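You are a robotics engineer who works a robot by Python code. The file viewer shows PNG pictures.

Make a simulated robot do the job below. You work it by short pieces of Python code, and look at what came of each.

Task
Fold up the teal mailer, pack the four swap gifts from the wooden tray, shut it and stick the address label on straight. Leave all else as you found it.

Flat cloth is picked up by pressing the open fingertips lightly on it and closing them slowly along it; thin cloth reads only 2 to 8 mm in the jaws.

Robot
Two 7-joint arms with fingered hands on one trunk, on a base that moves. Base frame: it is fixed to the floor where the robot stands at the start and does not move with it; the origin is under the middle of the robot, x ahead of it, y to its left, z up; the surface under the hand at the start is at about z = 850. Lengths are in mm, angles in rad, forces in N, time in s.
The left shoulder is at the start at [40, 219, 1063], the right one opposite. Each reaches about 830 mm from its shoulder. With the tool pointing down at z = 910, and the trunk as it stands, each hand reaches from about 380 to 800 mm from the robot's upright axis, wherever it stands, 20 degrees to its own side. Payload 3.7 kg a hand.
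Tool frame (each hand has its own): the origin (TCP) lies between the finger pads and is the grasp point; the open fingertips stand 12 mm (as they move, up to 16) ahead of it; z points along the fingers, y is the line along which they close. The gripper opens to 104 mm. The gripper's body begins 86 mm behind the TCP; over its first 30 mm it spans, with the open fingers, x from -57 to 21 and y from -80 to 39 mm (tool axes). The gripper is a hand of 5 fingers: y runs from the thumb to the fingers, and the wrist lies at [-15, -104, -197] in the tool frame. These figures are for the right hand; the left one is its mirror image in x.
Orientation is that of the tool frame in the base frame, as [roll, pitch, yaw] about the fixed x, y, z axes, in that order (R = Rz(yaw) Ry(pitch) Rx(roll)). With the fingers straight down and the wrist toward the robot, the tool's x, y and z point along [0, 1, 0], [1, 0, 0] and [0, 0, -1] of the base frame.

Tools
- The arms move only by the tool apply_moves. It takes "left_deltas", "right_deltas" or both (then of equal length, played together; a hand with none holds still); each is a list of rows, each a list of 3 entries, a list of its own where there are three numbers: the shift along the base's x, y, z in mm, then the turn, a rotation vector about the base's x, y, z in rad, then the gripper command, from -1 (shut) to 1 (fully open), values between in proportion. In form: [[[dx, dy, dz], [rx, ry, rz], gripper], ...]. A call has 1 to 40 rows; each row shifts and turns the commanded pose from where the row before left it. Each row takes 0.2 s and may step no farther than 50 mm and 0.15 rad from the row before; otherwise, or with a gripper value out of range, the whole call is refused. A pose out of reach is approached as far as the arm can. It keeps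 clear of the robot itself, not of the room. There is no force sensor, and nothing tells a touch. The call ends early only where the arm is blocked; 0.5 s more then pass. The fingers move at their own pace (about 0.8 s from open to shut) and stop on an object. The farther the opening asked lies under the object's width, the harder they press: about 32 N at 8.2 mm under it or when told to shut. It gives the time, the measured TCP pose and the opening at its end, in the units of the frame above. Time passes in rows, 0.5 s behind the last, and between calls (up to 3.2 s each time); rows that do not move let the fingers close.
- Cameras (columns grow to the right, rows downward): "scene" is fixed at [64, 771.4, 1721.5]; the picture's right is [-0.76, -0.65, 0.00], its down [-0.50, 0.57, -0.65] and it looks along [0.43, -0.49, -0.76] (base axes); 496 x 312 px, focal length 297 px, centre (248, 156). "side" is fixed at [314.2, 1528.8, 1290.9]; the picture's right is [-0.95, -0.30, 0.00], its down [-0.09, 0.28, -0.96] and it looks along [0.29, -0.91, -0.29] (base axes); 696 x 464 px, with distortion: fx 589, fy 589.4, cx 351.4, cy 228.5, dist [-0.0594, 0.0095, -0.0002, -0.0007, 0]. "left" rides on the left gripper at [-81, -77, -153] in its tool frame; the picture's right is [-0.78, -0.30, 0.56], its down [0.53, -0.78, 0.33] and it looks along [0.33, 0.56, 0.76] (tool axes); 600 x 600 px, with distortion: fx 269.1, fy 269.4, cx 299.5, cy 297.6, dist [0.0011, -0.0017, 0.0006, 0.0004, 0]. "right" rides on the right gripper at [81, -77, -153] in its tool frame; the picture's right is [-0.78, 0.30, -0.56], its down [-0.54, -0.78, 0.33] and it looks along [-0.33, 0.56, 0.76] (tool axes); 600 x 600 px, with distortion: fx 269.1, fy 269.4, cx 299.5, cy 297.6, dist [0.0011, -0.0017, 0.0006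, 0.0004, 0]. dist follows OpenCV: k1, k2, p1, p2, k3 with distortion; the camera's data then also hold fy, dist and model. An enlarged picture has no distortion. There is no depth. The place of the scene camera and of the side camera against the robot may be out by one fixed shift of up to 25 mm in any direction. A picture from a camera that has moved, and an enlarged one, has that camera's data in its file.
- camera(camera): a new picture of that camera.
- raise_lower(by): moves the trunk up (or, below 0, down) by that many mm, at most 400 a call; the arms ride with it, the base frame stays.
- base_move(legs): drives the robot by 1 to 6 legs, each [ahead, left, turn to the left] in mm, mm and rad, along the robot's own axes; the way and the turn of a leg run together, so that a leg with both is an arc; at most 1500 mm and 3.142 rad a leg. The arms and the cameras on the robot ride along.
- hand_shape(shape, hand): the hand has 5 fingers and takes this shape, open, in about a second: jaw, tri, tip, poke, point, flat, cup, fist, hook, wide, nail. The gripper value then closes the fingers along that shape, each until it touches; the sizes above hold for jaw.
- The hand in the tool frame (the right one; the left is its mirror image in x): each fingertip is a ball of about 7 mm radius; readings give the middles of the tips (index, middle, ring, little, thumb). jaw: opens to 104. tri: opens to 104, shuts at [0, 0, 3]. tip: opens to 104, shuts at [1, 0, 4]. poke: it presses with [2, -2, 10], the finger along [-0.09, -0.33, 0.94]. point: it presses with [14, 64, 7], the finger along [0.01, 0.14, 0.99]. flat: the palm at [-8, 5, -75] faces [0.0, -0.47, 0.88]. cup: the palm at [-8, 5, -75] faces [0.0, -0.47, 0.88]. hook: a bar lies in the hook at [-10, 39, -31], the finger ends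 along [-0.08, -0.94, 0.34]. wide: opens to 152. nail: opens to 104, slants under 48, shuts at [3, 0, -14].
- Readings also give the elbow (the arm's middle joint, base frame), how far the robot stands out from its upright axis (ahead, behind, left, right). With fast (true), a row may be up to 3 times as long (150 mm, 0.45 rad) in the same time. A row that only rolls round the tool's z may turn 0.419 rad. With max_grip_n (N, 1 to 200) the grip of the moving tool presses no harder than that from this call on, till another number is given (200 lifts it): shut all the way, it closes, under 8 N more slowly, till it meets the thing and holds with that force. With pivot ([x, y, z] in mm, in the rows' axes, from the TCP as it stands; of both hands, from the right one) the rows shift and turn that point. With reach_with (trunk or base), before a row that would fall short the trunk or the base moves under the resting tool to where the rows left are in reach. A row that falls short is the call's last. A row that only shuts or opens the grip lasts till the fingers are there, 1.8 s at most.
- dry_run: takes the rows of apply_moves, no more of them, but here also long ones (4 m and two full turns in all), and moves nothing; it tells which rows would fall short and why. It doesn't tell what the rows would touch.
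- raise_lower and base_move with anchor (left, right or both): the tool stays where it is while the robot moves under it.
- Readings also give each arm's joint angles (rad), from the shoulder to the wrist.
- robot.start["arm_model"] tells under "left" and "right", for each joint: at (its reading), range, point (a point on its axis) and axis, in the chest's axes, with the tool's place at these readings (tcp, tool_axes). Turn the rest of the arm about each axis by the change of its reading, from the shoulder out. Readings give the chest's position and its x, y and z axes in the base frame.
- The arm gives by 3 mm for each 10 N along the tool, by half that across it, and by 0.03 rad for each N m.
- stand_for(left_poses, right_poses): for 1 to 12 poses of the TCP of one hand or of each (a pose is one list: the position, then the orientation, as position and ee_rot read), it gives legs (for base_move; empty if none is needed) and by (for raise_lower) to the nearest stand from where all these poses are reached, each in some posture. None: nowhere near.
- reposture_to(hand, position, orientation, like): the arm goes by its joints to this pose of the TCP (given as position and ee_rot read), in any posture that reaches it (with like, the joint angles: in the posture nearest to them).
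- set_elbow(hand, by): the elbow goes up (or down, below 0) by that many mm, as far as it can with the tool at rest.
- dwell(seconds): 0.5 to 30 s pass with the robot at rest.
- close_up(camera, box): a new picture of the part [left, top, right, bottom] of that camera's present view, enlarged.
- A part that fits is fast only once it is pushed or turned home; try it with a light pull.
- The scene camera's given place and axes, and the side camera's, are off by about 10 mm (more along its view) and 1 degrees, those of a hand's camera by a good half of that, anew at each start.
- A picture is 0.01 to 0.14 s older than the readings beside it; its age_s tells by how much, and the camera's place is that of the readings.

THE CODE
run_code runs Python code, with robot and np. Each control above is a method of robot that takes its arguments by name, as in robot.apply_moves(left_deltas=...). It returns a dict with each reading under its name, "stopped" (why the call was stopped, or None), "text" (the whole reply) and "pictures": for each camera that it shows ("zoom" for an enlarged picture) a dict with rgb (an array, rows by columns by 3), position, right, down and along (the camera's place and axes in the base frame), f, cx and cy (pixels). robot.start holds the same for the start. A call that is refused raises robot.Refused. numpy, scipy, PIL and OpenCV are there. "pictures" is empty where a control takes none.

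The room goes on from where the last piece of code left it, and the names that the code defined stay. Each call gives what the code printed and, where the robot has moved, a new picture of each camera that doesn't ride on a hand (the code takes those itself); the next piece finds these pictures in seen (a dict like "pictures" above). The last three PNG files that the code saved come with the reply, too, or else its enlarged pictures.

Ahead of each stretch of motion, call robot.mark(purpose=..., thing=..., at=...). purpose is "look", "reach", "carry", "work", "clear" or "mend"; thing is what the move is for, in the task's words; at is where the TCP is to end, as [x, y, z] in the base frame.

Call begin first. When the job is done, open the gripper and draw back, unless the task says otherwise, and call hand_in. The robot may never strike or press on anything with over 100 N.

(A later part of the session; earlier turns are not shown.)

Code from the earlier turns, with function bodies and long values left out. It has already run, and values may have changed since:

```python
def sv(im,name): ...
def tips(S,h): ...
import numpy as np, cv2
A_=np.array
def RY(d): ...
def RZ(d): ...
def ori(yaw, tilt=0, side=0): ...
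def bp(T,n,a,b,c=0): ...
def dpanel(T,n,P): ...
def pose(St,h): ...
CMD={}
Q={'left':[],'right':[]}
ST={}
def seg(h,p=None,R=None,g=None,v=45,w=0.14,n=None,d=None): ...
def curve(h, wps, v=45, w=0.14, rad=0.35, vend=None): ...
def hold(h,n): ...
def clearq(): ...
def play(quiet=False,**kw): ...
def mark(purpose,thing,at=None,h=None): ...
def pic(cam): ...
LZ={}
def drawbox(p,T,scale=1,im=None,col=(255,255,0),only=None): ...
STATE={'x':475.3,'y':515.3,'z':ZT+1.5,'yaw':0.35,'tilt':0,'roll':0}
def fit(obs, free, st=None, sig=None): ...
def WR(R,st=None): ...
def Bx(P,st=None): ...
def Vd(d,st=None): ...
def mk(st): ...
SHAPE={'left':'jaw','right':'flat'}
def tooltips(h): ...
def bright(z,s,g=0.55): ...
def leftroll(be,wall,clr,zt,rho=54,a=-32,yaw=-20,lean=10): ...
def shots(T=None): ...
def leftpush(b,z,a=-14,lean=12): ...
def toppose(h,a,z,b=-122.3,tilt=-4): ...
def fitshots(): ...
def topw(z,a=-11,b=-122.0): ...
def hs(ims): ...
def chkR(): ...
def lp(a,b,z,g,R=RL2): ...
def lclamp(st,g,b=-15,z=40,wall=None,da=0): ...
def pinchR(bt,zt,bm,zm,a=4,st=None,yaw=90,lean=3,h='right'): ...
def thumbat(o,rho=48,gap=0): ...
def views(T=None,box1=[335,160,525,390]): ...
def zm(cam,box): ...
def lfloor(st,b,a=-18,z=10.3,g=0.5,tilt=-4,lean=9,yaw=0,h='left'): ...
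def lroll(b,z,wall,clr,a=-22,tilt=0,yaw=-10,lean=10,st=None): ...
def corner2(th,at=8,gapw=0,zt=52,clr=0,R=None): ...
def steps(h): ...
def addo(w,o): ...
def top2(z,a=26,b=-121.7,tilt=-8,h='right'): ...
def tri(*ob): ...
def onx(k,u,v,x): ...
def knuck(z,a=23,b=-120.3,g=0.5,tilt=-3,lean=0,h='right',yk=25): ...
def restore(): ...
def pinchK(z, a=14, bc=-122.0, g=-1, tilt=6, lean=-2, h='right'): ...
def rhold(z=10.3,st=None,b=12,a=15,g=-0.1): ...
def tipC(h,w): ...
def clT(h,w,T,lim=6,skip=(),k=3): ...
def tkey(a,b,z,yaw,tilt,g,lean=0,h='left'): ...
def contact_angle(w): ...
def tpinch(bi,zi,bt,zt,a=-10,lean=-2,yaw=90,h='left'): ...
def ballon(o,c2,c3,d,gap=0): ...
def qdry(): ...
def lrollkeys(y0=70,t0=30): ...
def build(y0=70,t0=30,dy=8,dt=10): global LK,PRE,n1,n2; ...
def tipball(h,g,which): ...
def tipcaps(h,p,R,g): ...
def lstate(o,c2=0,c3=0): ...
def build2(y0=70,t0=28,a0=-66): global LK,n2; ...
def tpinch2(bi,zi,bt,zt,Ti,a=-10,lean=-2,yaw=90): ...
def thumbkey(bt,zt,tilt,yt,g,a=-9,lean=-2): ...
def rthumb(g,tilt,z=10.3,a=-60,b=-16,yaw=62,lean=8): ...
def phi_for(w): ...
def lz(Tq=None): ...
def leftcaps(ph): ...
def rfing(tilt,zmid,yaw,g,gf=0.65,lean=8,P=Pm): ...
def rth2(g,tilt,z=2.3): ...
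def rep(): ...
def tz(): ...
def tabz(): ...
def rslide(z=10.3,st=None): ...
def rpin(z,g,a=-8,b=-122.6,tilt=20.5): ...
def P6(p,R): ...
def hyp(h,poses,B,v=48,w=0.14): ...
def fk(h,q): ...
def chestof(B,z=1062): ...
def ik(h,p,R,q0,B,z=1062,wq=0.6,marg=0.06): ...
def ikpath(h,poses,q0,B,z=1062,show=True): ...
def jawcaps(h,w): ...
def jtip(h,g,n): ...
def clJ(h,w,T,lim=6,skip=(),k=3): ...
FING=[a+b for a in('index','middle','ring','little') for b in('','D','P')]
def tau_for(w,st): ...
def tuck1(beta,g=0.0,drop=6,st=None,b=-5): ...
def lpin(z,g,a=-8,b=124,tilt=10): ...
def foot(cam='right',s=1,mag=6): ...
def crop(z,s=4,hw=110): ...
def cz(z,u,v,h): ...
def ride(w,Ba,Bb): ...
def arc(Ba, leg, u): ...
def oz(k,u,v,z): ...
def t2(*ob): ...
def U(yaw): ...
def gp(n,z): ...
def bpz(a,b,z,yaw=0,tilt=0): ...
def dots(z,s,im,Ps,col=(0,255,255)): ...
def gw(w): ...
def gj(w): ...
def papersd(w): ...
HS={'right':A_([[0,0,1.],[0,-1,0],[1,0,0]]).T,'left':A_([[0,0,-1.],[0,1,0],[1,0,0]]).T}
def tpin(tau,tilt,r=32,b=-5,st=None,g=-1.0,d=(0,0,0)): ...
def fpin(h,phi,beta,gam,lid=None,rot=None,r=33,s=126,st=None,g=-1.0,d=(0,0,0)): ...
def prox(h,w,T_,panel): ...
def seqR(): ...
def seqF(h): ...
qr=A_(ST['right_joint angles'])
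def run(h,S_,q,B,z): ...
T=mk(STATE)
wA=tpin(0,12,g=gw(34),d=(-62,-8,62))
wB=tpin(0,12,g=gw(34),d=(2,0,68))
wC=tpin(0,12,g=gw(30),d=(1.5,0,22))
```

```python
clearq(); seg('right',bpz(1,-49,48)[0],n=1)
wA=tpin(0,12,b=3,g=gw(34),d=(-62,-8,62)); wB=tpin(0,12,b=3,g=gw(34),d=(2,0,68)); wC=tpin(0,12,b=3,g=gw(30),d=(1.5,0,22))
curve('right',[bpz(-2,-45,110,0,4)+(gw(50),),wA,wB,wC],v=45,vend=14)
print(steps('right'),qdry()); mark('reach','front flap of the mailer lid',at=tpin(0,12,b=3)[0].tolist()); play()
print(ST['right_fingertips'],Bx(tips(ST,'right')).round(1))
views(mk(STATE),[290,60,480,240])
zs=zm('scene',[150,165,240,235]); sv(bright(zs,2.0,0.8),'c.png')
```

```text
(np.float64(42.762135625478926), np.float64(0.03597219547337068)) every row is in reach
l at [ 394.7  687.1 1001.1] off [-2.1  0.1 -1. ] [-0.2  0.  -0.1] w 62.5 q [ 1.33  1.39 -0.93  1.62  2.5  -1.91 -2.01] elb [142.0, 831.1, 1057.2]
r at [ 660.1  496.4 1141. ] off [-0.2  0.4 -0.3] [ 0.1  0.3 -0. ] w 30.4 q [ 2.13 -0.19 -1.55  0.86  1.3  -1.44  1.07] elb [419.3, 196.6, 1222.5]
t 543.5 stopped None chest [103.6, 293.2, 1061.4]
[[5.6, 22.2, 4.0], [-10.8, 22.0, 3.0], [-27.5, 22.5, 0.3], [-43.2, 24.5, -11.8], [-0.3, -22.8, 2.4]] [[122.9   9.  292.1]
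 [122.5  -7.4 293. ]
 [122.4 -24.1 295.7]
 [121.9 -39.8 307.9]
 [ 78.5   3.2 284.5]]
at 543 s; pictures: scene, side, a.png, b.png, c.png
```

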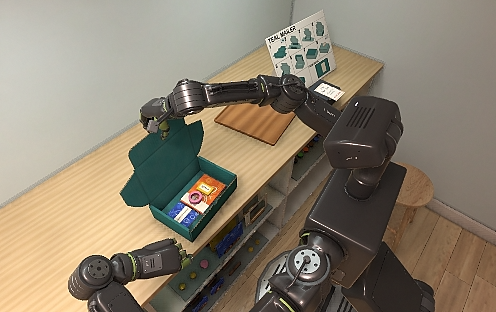

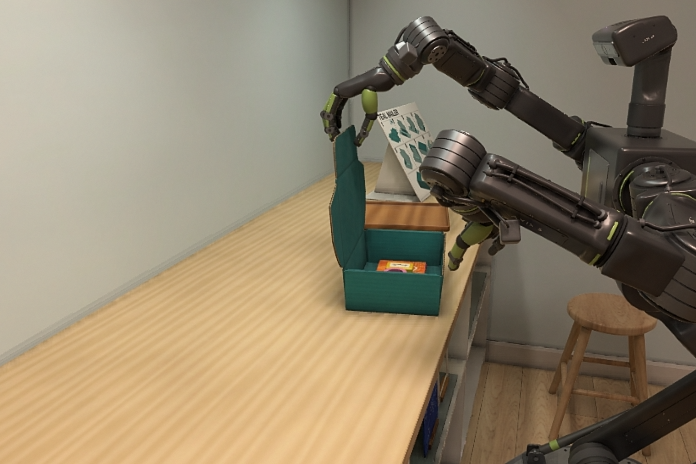

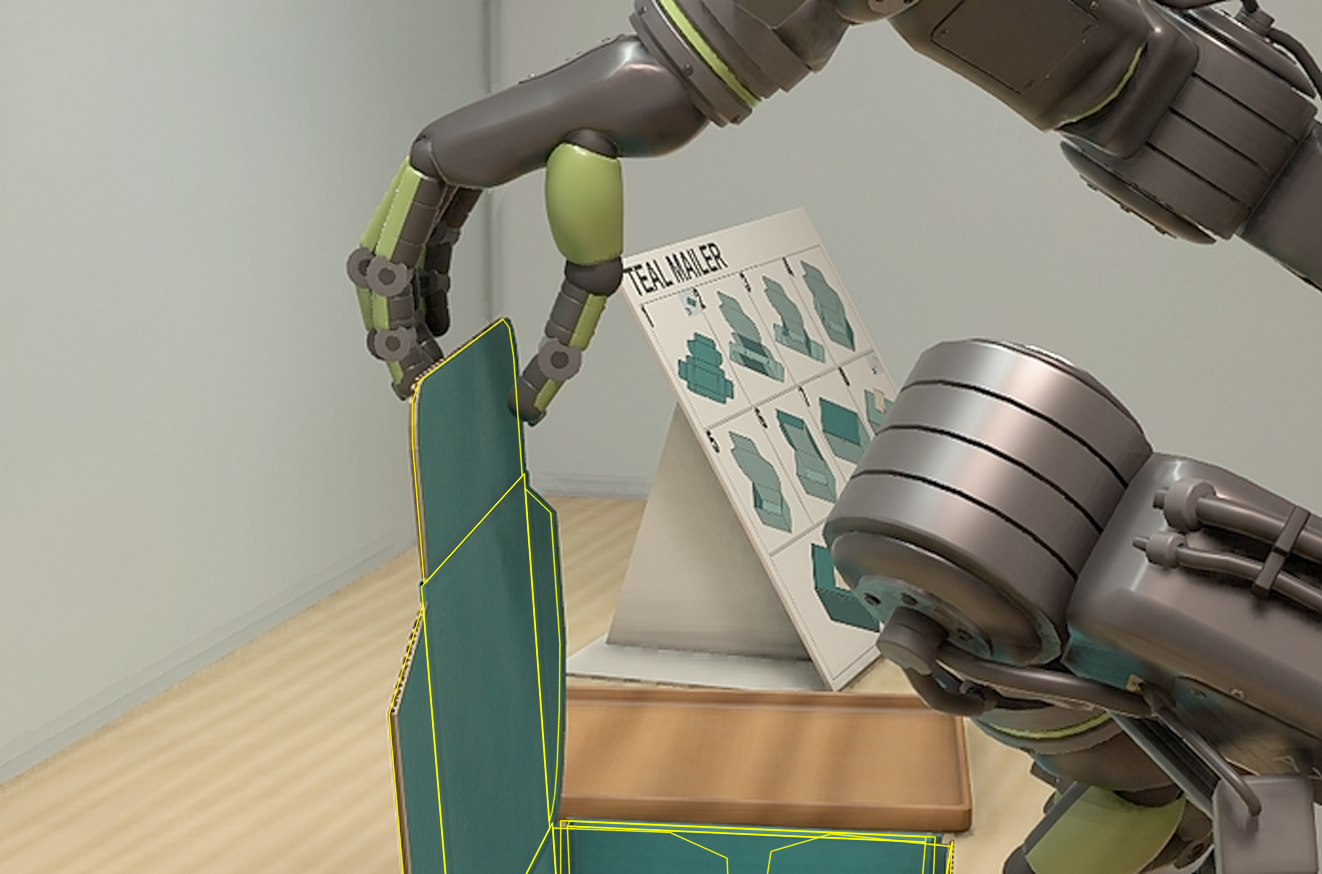

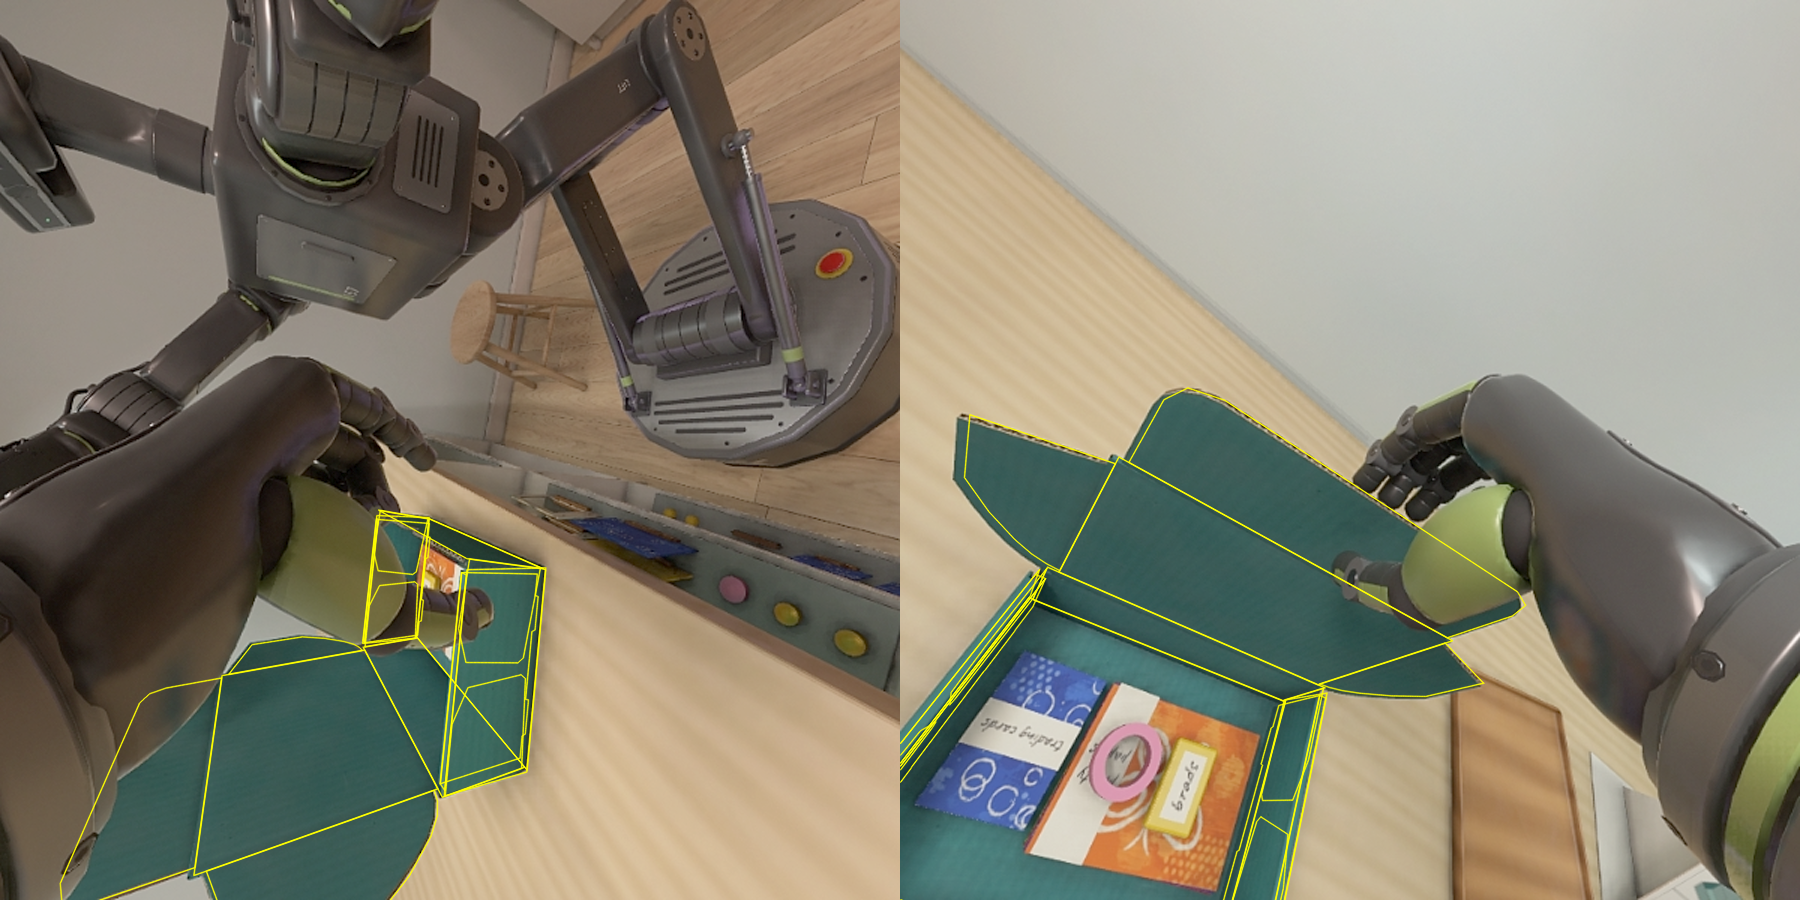

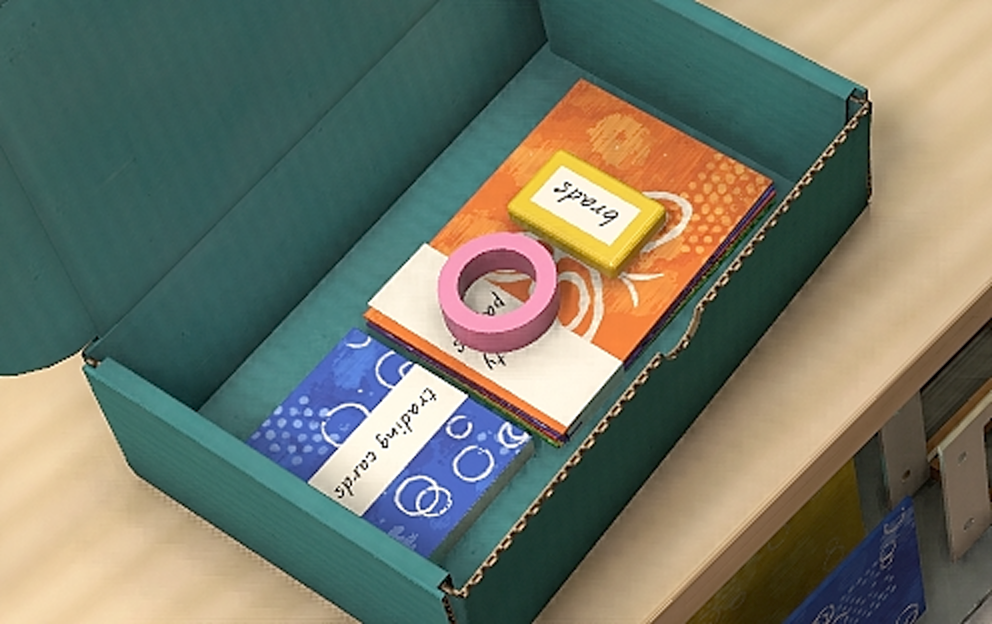

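```python
clearq(); w=tpin(0,12,b=3,g=gw(16),d=(0.5,0,0)); seg('right',*w,n=2); seg('right',g=-1.0,n=1); hold('right',1)
play(max_grip_n=24); print(ST['right_fingertips'],Bx(tips(ST,'right')).round(1))
def look(st=None,box=[290,60,480,330]):
    z1=zm('side',box); LZ['z1']=(z1,1.9); pr=pic('right'); LZ['r']=(pr,1.5); pl=pic('left'); LZ['l']=(pl,1.5); T_=mk(STATE if st is None else st)
    sv(drawbox(z1,T_,1.9,bright(z1,1.9,0.7)),'a.png'); sv(hs([drawbox(pl,T_,1.5,bright(pl,1.5,0.7)),drawbox(pr,T_,1.5,bright(pr,1.5,0.7))]),'b.png')
look(box=[230,90,560,325])
```

```text
l at [ 394.7  687.  1001.1] off [-2.1  0.  -1. ] [-0.2  0.  -0.1] w 62.5 q [ 1.33  1.39 -0.93  1.62  2.5  -1.91 -2.02] elb [142.0, 831.1, 1057.2]
r at [ 658.5  494.9 1119.6] off [-0.8 -0.9  0.3] [0.1 0.3 0.1] w 7.0 q [ 2.1  -0.16 -1.56  0.95  1.27 -1.43  1.13] elb [425.8, 188.8, 1218.8]
t 545.3 stopped None chest [103.6, 293.1, 1061.4]
[[6.1, 12.1, 4.2], [-10.7, 5.0, 4.5], [-28.0, 3.2, 1.4], [-41.9, 6.8, -12.1], [0.1, -14.3, 3.0]] [[111.2   8.3 268.5]
 [104.3  -8.5 266.7]
 [102.  -25.8 269.3]
 [102.8 -39.7 283.2]
 [ 85.1   2.3 264.3]]
at 545 s; pictures: scene, side, a.png, b.png
```

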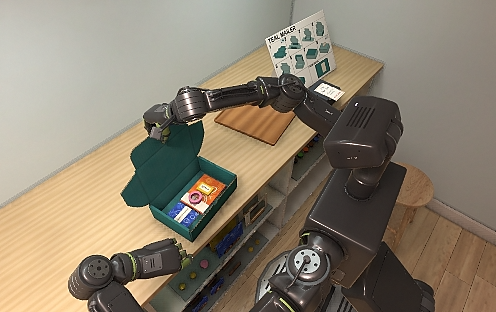

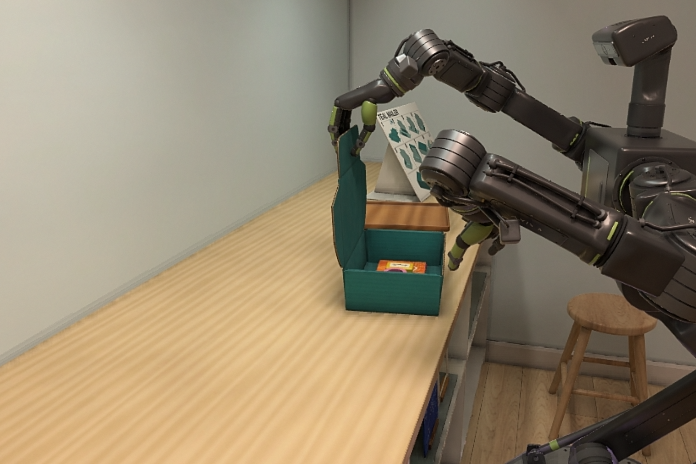

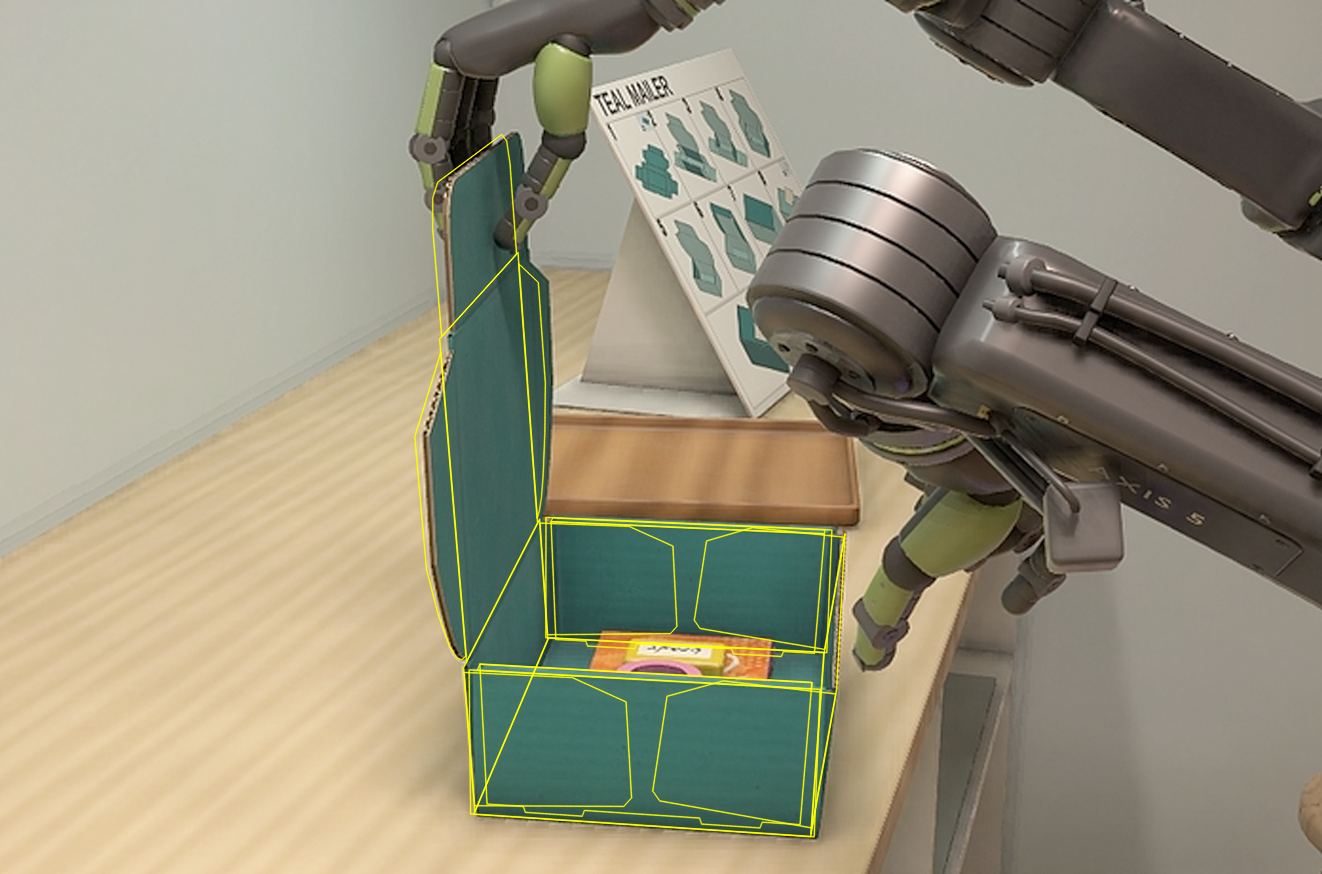

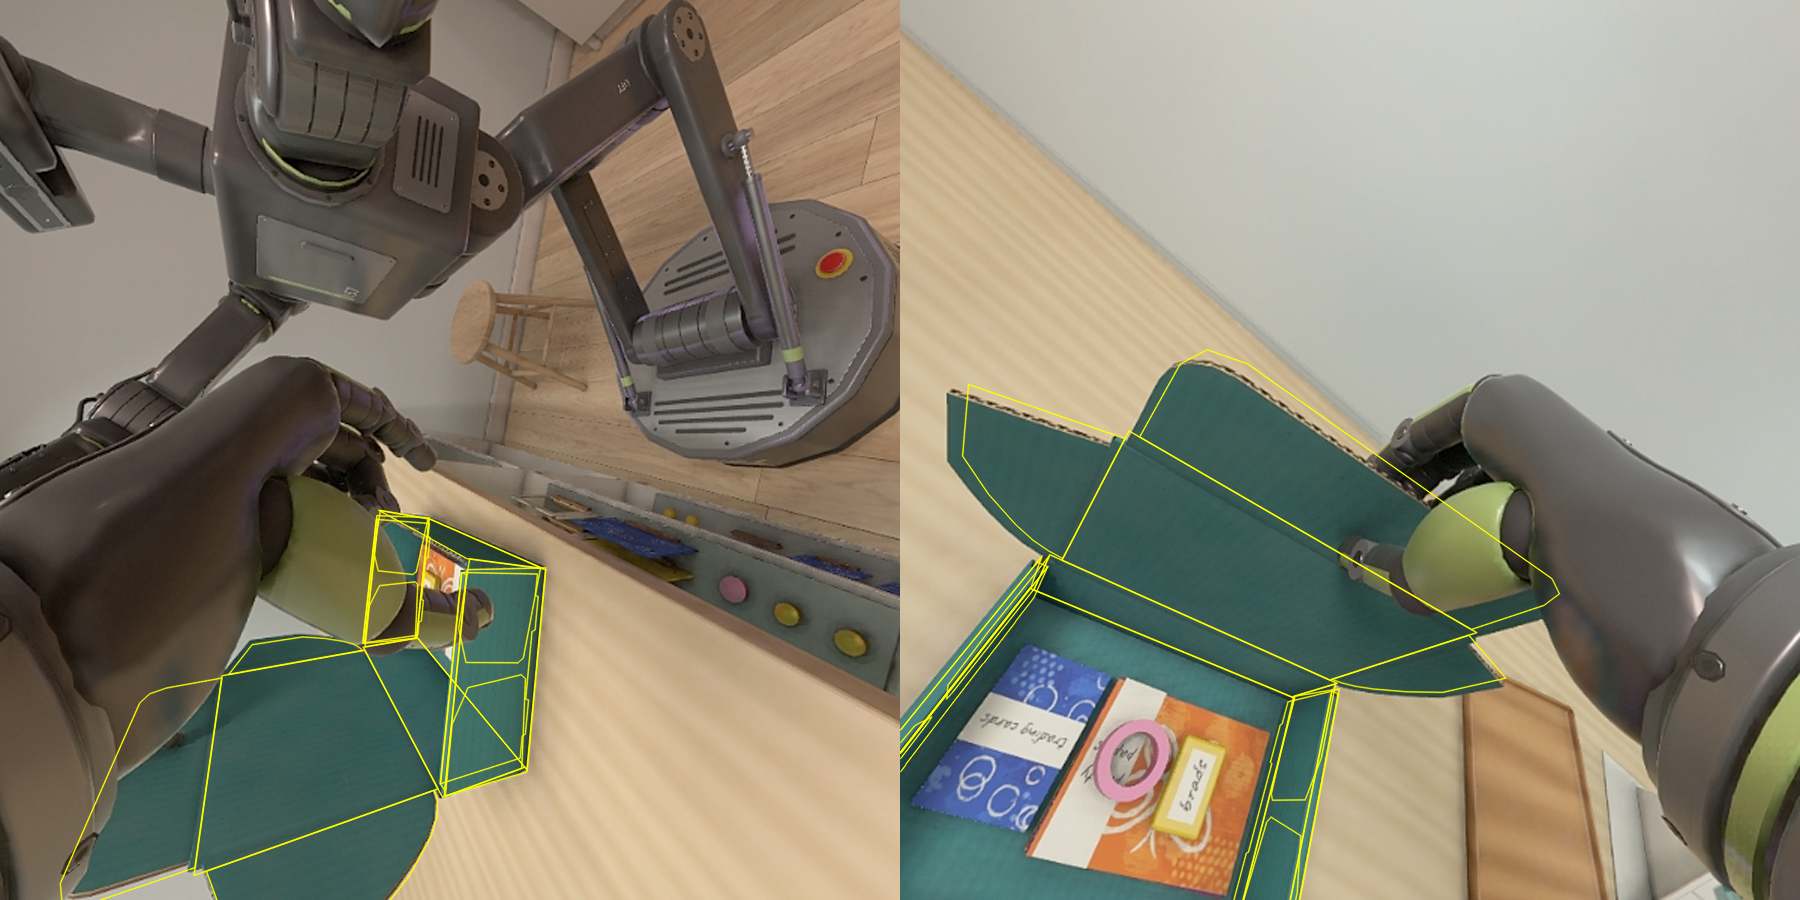

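```python
def tp2(tau,tilt,dz=0,da=0,r=32,y=-5,g=-1.0):
    st=dict(STATE,tuck=tau); R=WR(ori(0,tilt)); return bp(mk(st),'tuck',315.4+r,3,0)-R@A_([0,y,3.7])+Vd([da,0,dz]),R,g
clearq()
for u in np.linspace(0,1,8)[1:]:
    tl=12+40*u; Q['right'].append(tp2(max(0,tl-19),tl,dz=-1.5*u,da=-5*(1-u)))
print(steps('right'),qdry()); mark('work','front flap of the mailer lid',h='right'); play(); print(ST['right_fingertips'])
look(dict(STATE,tuck=33),box=[230,90,560,325])
```

```text
(np.float64(3.183491476426262), np.float64(0.09973310011396179)) every row is in reach
l at [ 394.7  687.1 1001.1] off [-2.1  0.1 -1. ] [-0.2  0.  -0.1] w 62.5 q [ 1.33  1.39 -0.93  1.61  2.5  -1.91 -2.01] elb [141.0, 829.1, 1051.8]
r at [ 641.8  491.8 1116.8] off [-0.2 -1.6 -0.4] [-0.3  0.8  0.1] w 3.0 q [ 1.96 -0.04 -1.64  1.6   0.42 -1.6   1.66] elb [457.6, 153.0, 1176.7]
t 547.2 stopped None chest [103.1, 293.9, 1060.8]
[[6.7, 7.3, 3.3], [-11.2, 3.5, 2.7], [-27.9, 2.3, -0.9], [-41.5, 5.5, -12.8], [1.1, -6.7, 1.3]]
at 547 s; pictures: scene, side, a.png, b.png
```

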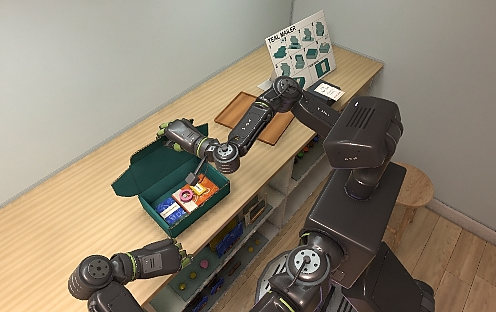

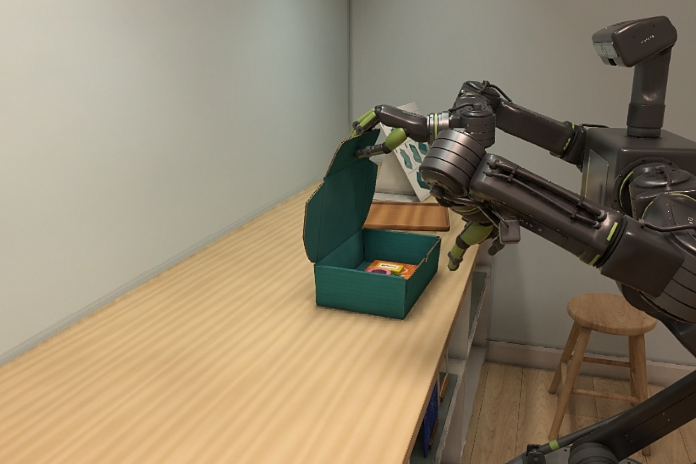

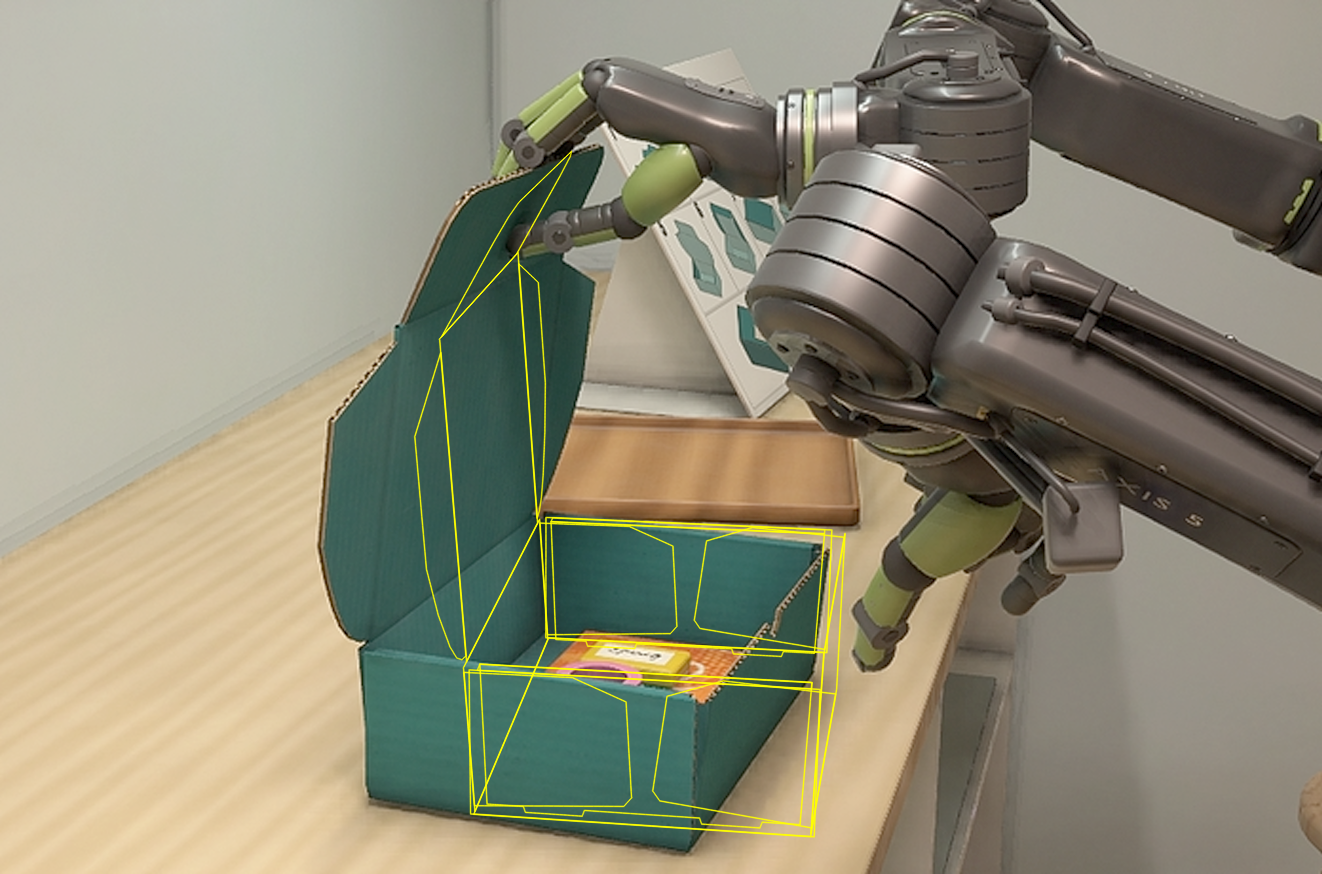

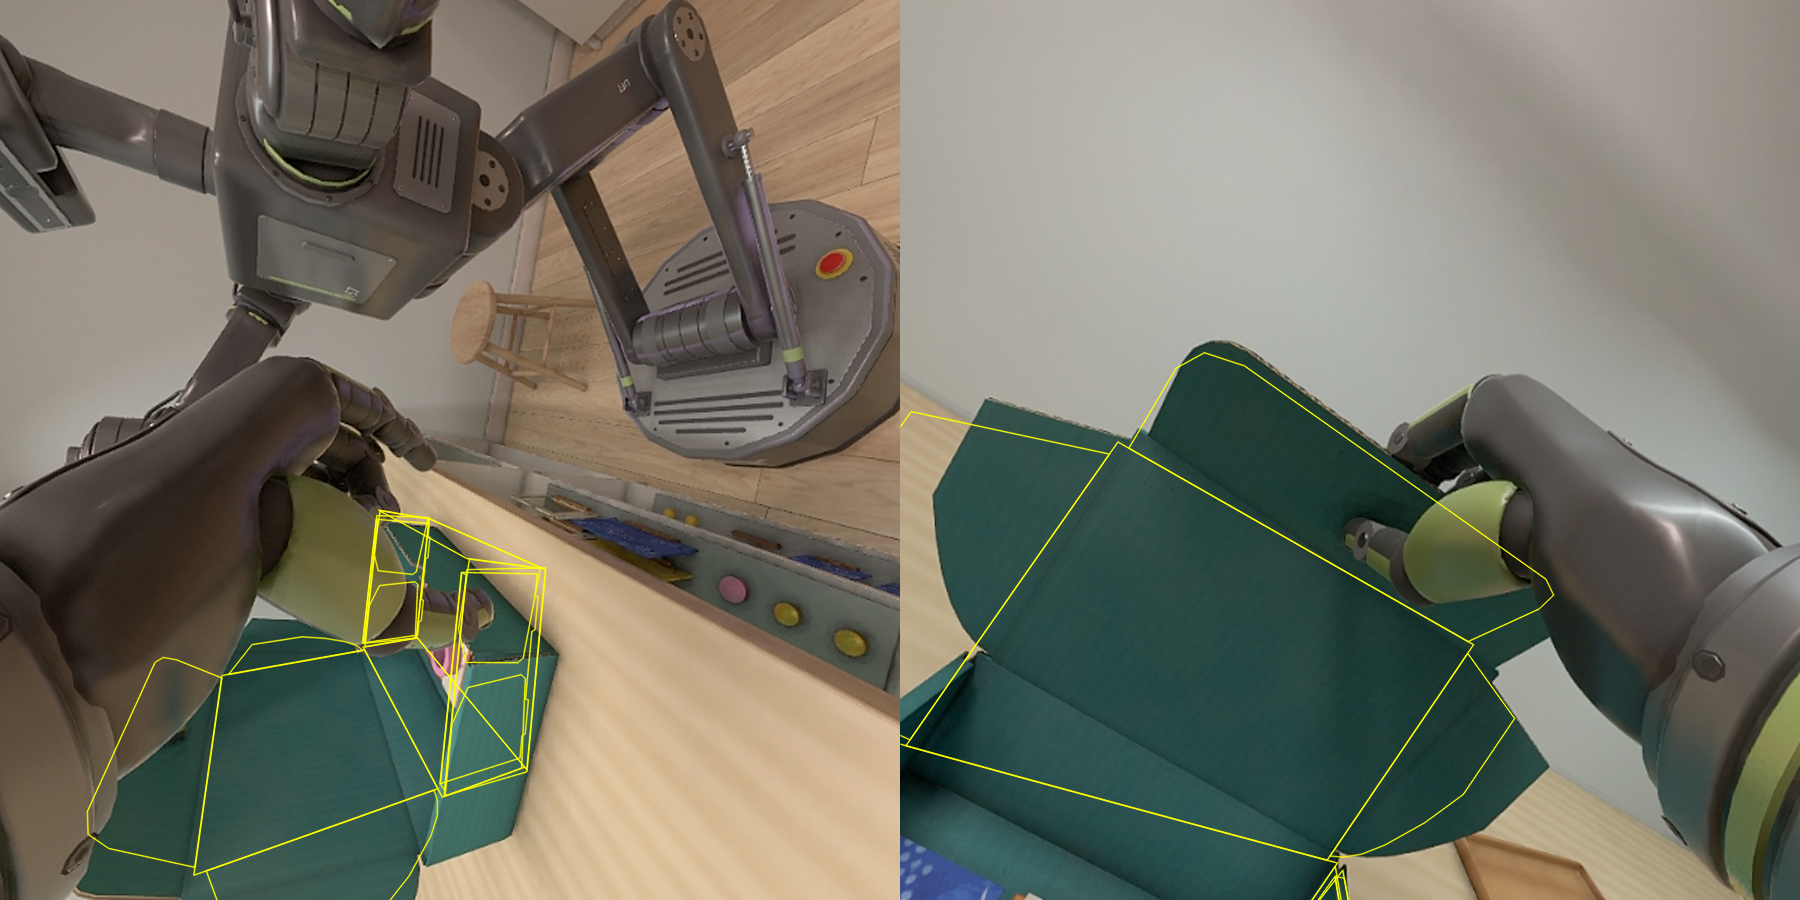

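```python
st=fit([('z1',368,799,'outL',83,125.7,-1.5),('z1',691,851,'outL',-83,125.7,-1.5),('z1',362,648,'outL',83,200.8,-1.5),('z1',695,699,'outL',-83,200.8,-1.5),('z1',398,326,'lid',315.4,114.5,0),('z1',329,420,'flL',286,180,0),('z1',459,201,'tuck',379,104,0),('z1',827,549,'front',-156.4,-122.6,0),('z1',594,282,'flR',286,-180,0),
 ('r',648,768,'flR',286,-180),('r',88,399,'flL',286,180),('r',238,432,'lid',315.4,114.5),('r',335,342,'tuck',384.3,90)],['x','y','z','yaw','pitch','roll','back','lid','tuck','front'],dict(STATE,tuck=20),sig={'z':5,'pitch':5,'roll':5,'x':40,'y':40,'yaw':30})
look(st,box=[230,90,560,325])
```

```text
{'x': 587.1, 'y': 498.7, 'z': 853.9, 'yaw': -3.7, 'pitch': -0.4, 'roll': 0.6, 'back': 85.1, 'lid': 11.7, 'tuck': 17.8, 'front': 86.4} res [1.8 0.4 2.3 0.3 1.1 0.3 1.3 0.4 0.6 0.5 0.9 1.  4.3]
at 547 s; pictures: a.png, b.png
```

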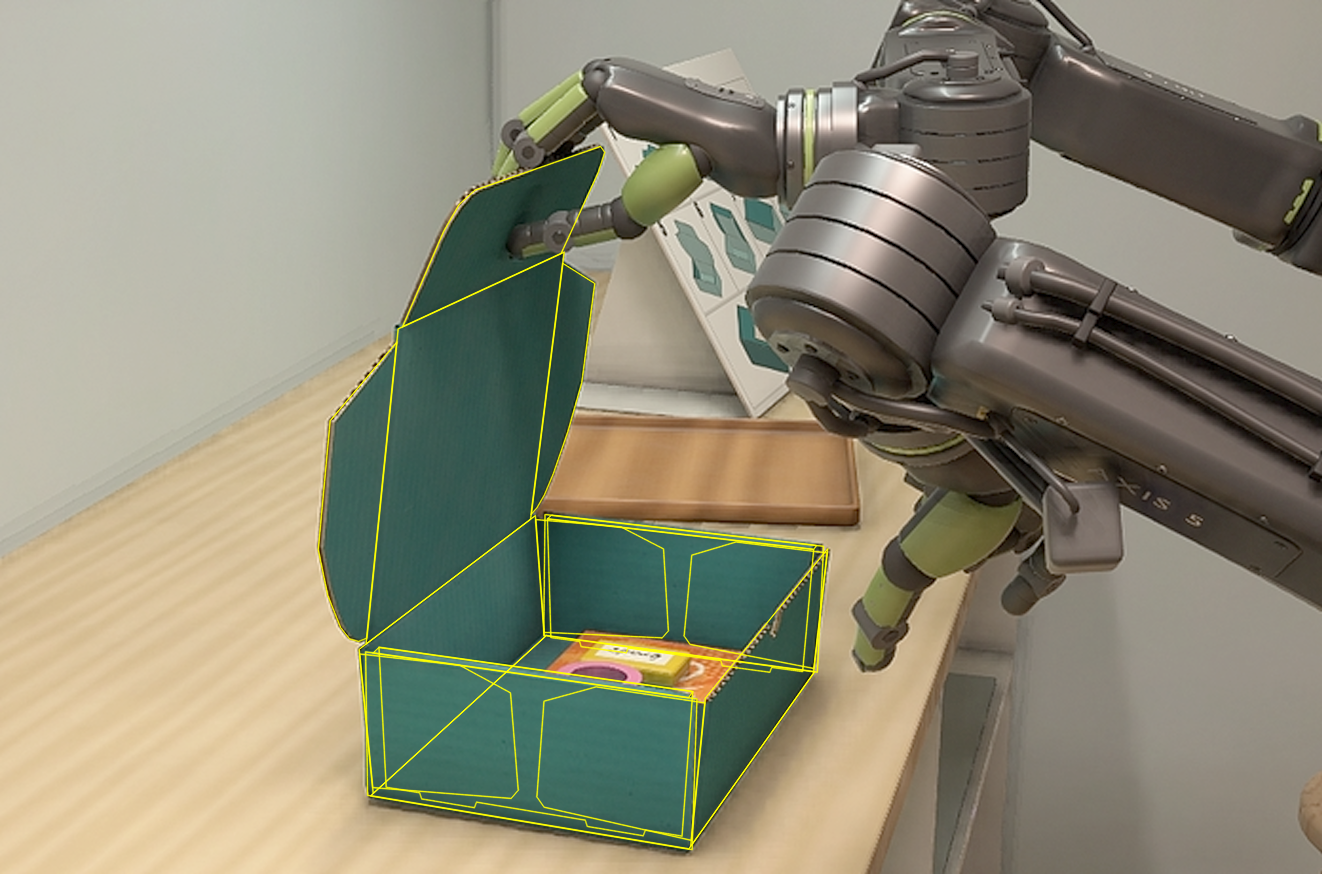

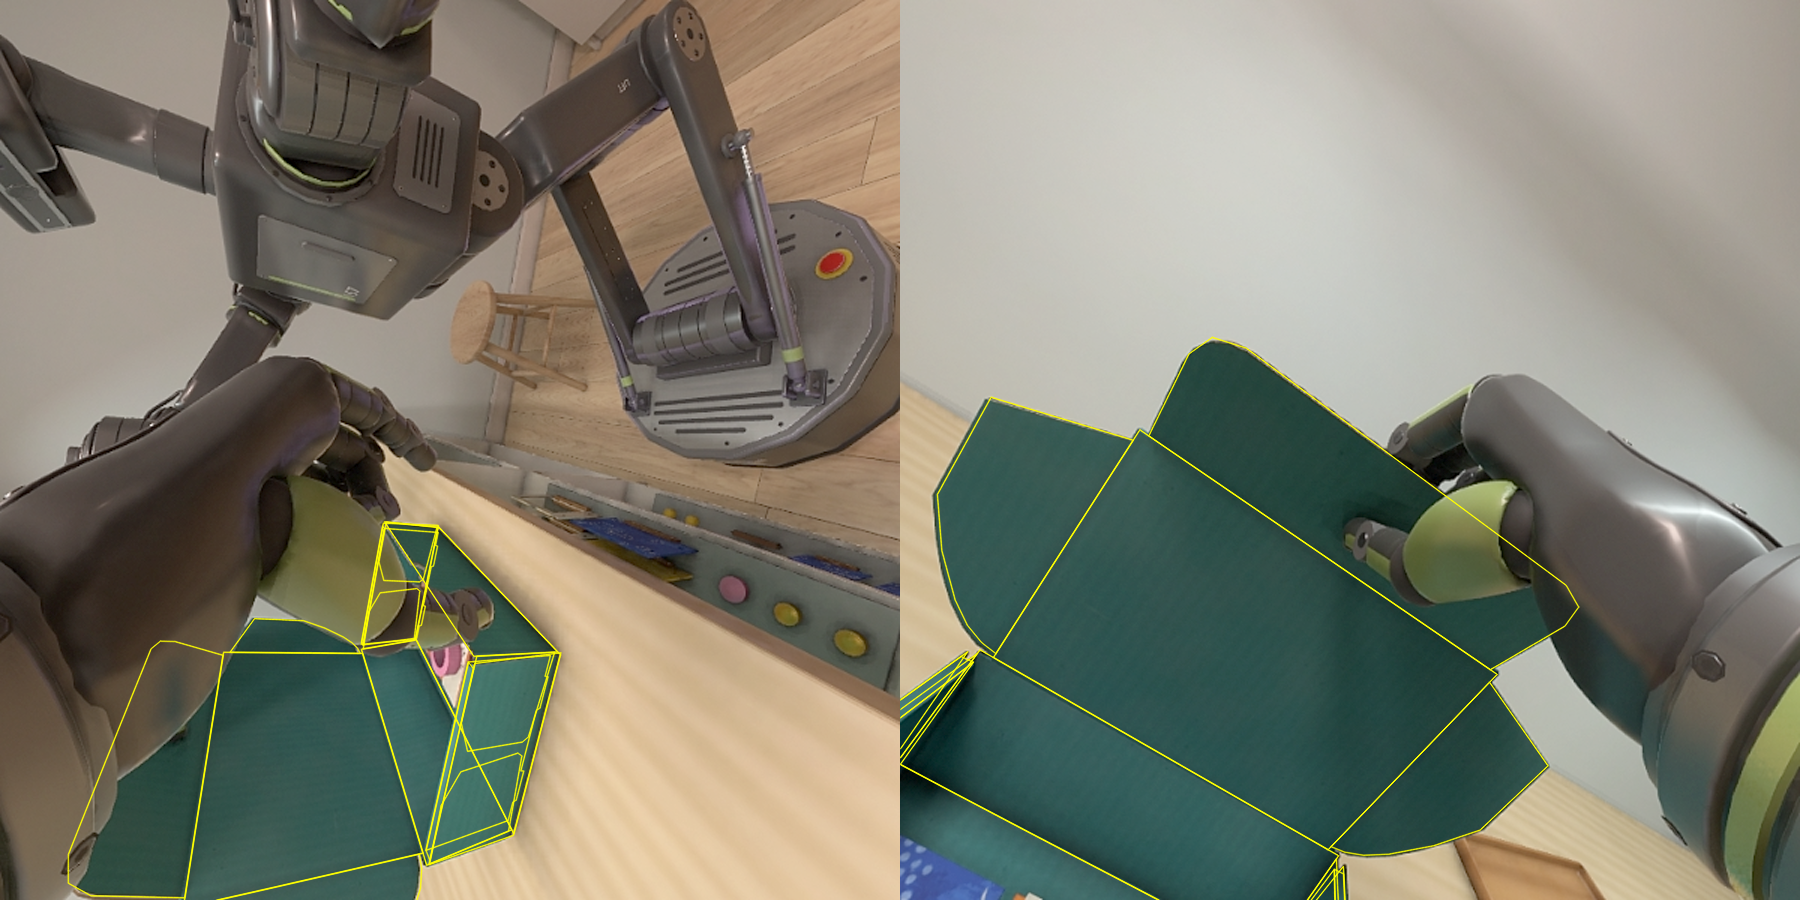

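```python
STATE.update({k:st[k] for k in('x','y','yaw','lid','tuck','back','front')}); STATE['x']+=0
p_,R_=pose(ST,'right')[:2]; Tq=mk(st); Pp=p_+R_@A_([0,-2,2.5])
Rt,tt=Tq['tuck'][0],None
o=bp(Tq,'tuck',315.4,0,0); ea=bp(Tq,'tuck',316.4,0,0)-o; eb=bp(Tq,'tuck',315.4,1,0)-o; ec=bp(Tq,'tuck',315.4,0,1)-o
rr,bb,cc_=(Pp-o)@ea,(Pp-o)@eb,(Pp-o)@ec; print('pinch in tuck',round(rr,1),round(bb,1),round(cc_,1))
def tp3(lid,tau,tilt,yaw,dz=0,g=-1.0):
    s_=dict(STATE,lid=lid,tuck=tau); R=ori(yaw,tilt); return bp(mk(s_),'tuck',315.4+rr,bb,0)-R@A_([0,-2,2.5])+A_([0,0,dz]),R,g
print(CMD['right'][0].round(1),tp3(11.7,17.8,52,8)[0].round(1))
clearq()
for lid,tau,tl,yw,dz in ((11,24,54,8,0),(10,31,57,7.5,-1),(8.5,39,62,7,-2),(7,47,68,6.5,-2.5),(6,55,74,6,-3),(5,61,79,5.5,-3.5)): Q['right'].append(tp3(lid,tau,tl,yw,dz)); print(Q['right'][-1][0].round(1))
print(steps('right'),qdry())
```

```text
pinch in tuck 29.3 -0.6 -0.4
[ 642.   493.4 1117.2] [ 643.1  494.3 1113.4]
[ 642.4  494.3 1112.3]
[ 642.5  494.3 1109.8]
[ 643.8  494.2 1107. ]
[ 645.3  494.1 1104.1]
[ 645.6  494.  1100.7]
[ 646.9  493.9 1097.8]
(np.float64(4.971098629528313), np.float64(0.10508240509537092)) every row is in reach
at 547 s; pictures: scene, side
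```

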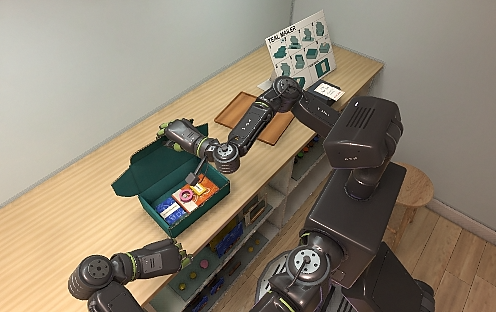

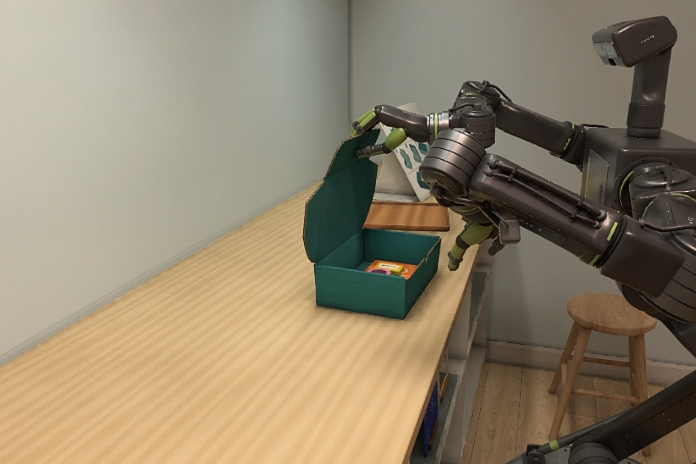

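```python
play(); print(ST['right_fingertips'])
look(dict(STATE,lid=5,tuck=58),box=[230,90,560,325])
```

```text
l at [ 394.3  686.8 1001.1] off [-2.5 -0.2 -1. ] [-0.1 -0.1 -0.1] w 62.5 q [ 1.32  1.39 -0.94  1.62  2.5  -1.9  -2.02] elb [140.9, 830.4, 1059.5]
r at [ 643.9  493.  1102.8] off [-3.  -0.9  5. ] [-0.2 -0.6 -0.1] w 2.5 q [ 1.65 -0.08 -1.74  1.58 -0.36 -1.76  1.67] elb [475.2, 168.0, 1085.1]
t 548.9 stopped None chest [103.9, 294.4, 1063.9]
[[8.2, 6.6, 2.8], [-10.2, 5.3, 3.1], [-27.6, 5.7, 1.2], [-40.4, 8.1, -12.8], [1.4, -6.1, 2.0]]
at 549 s; pictures: scene, side, a.png, b.png
```

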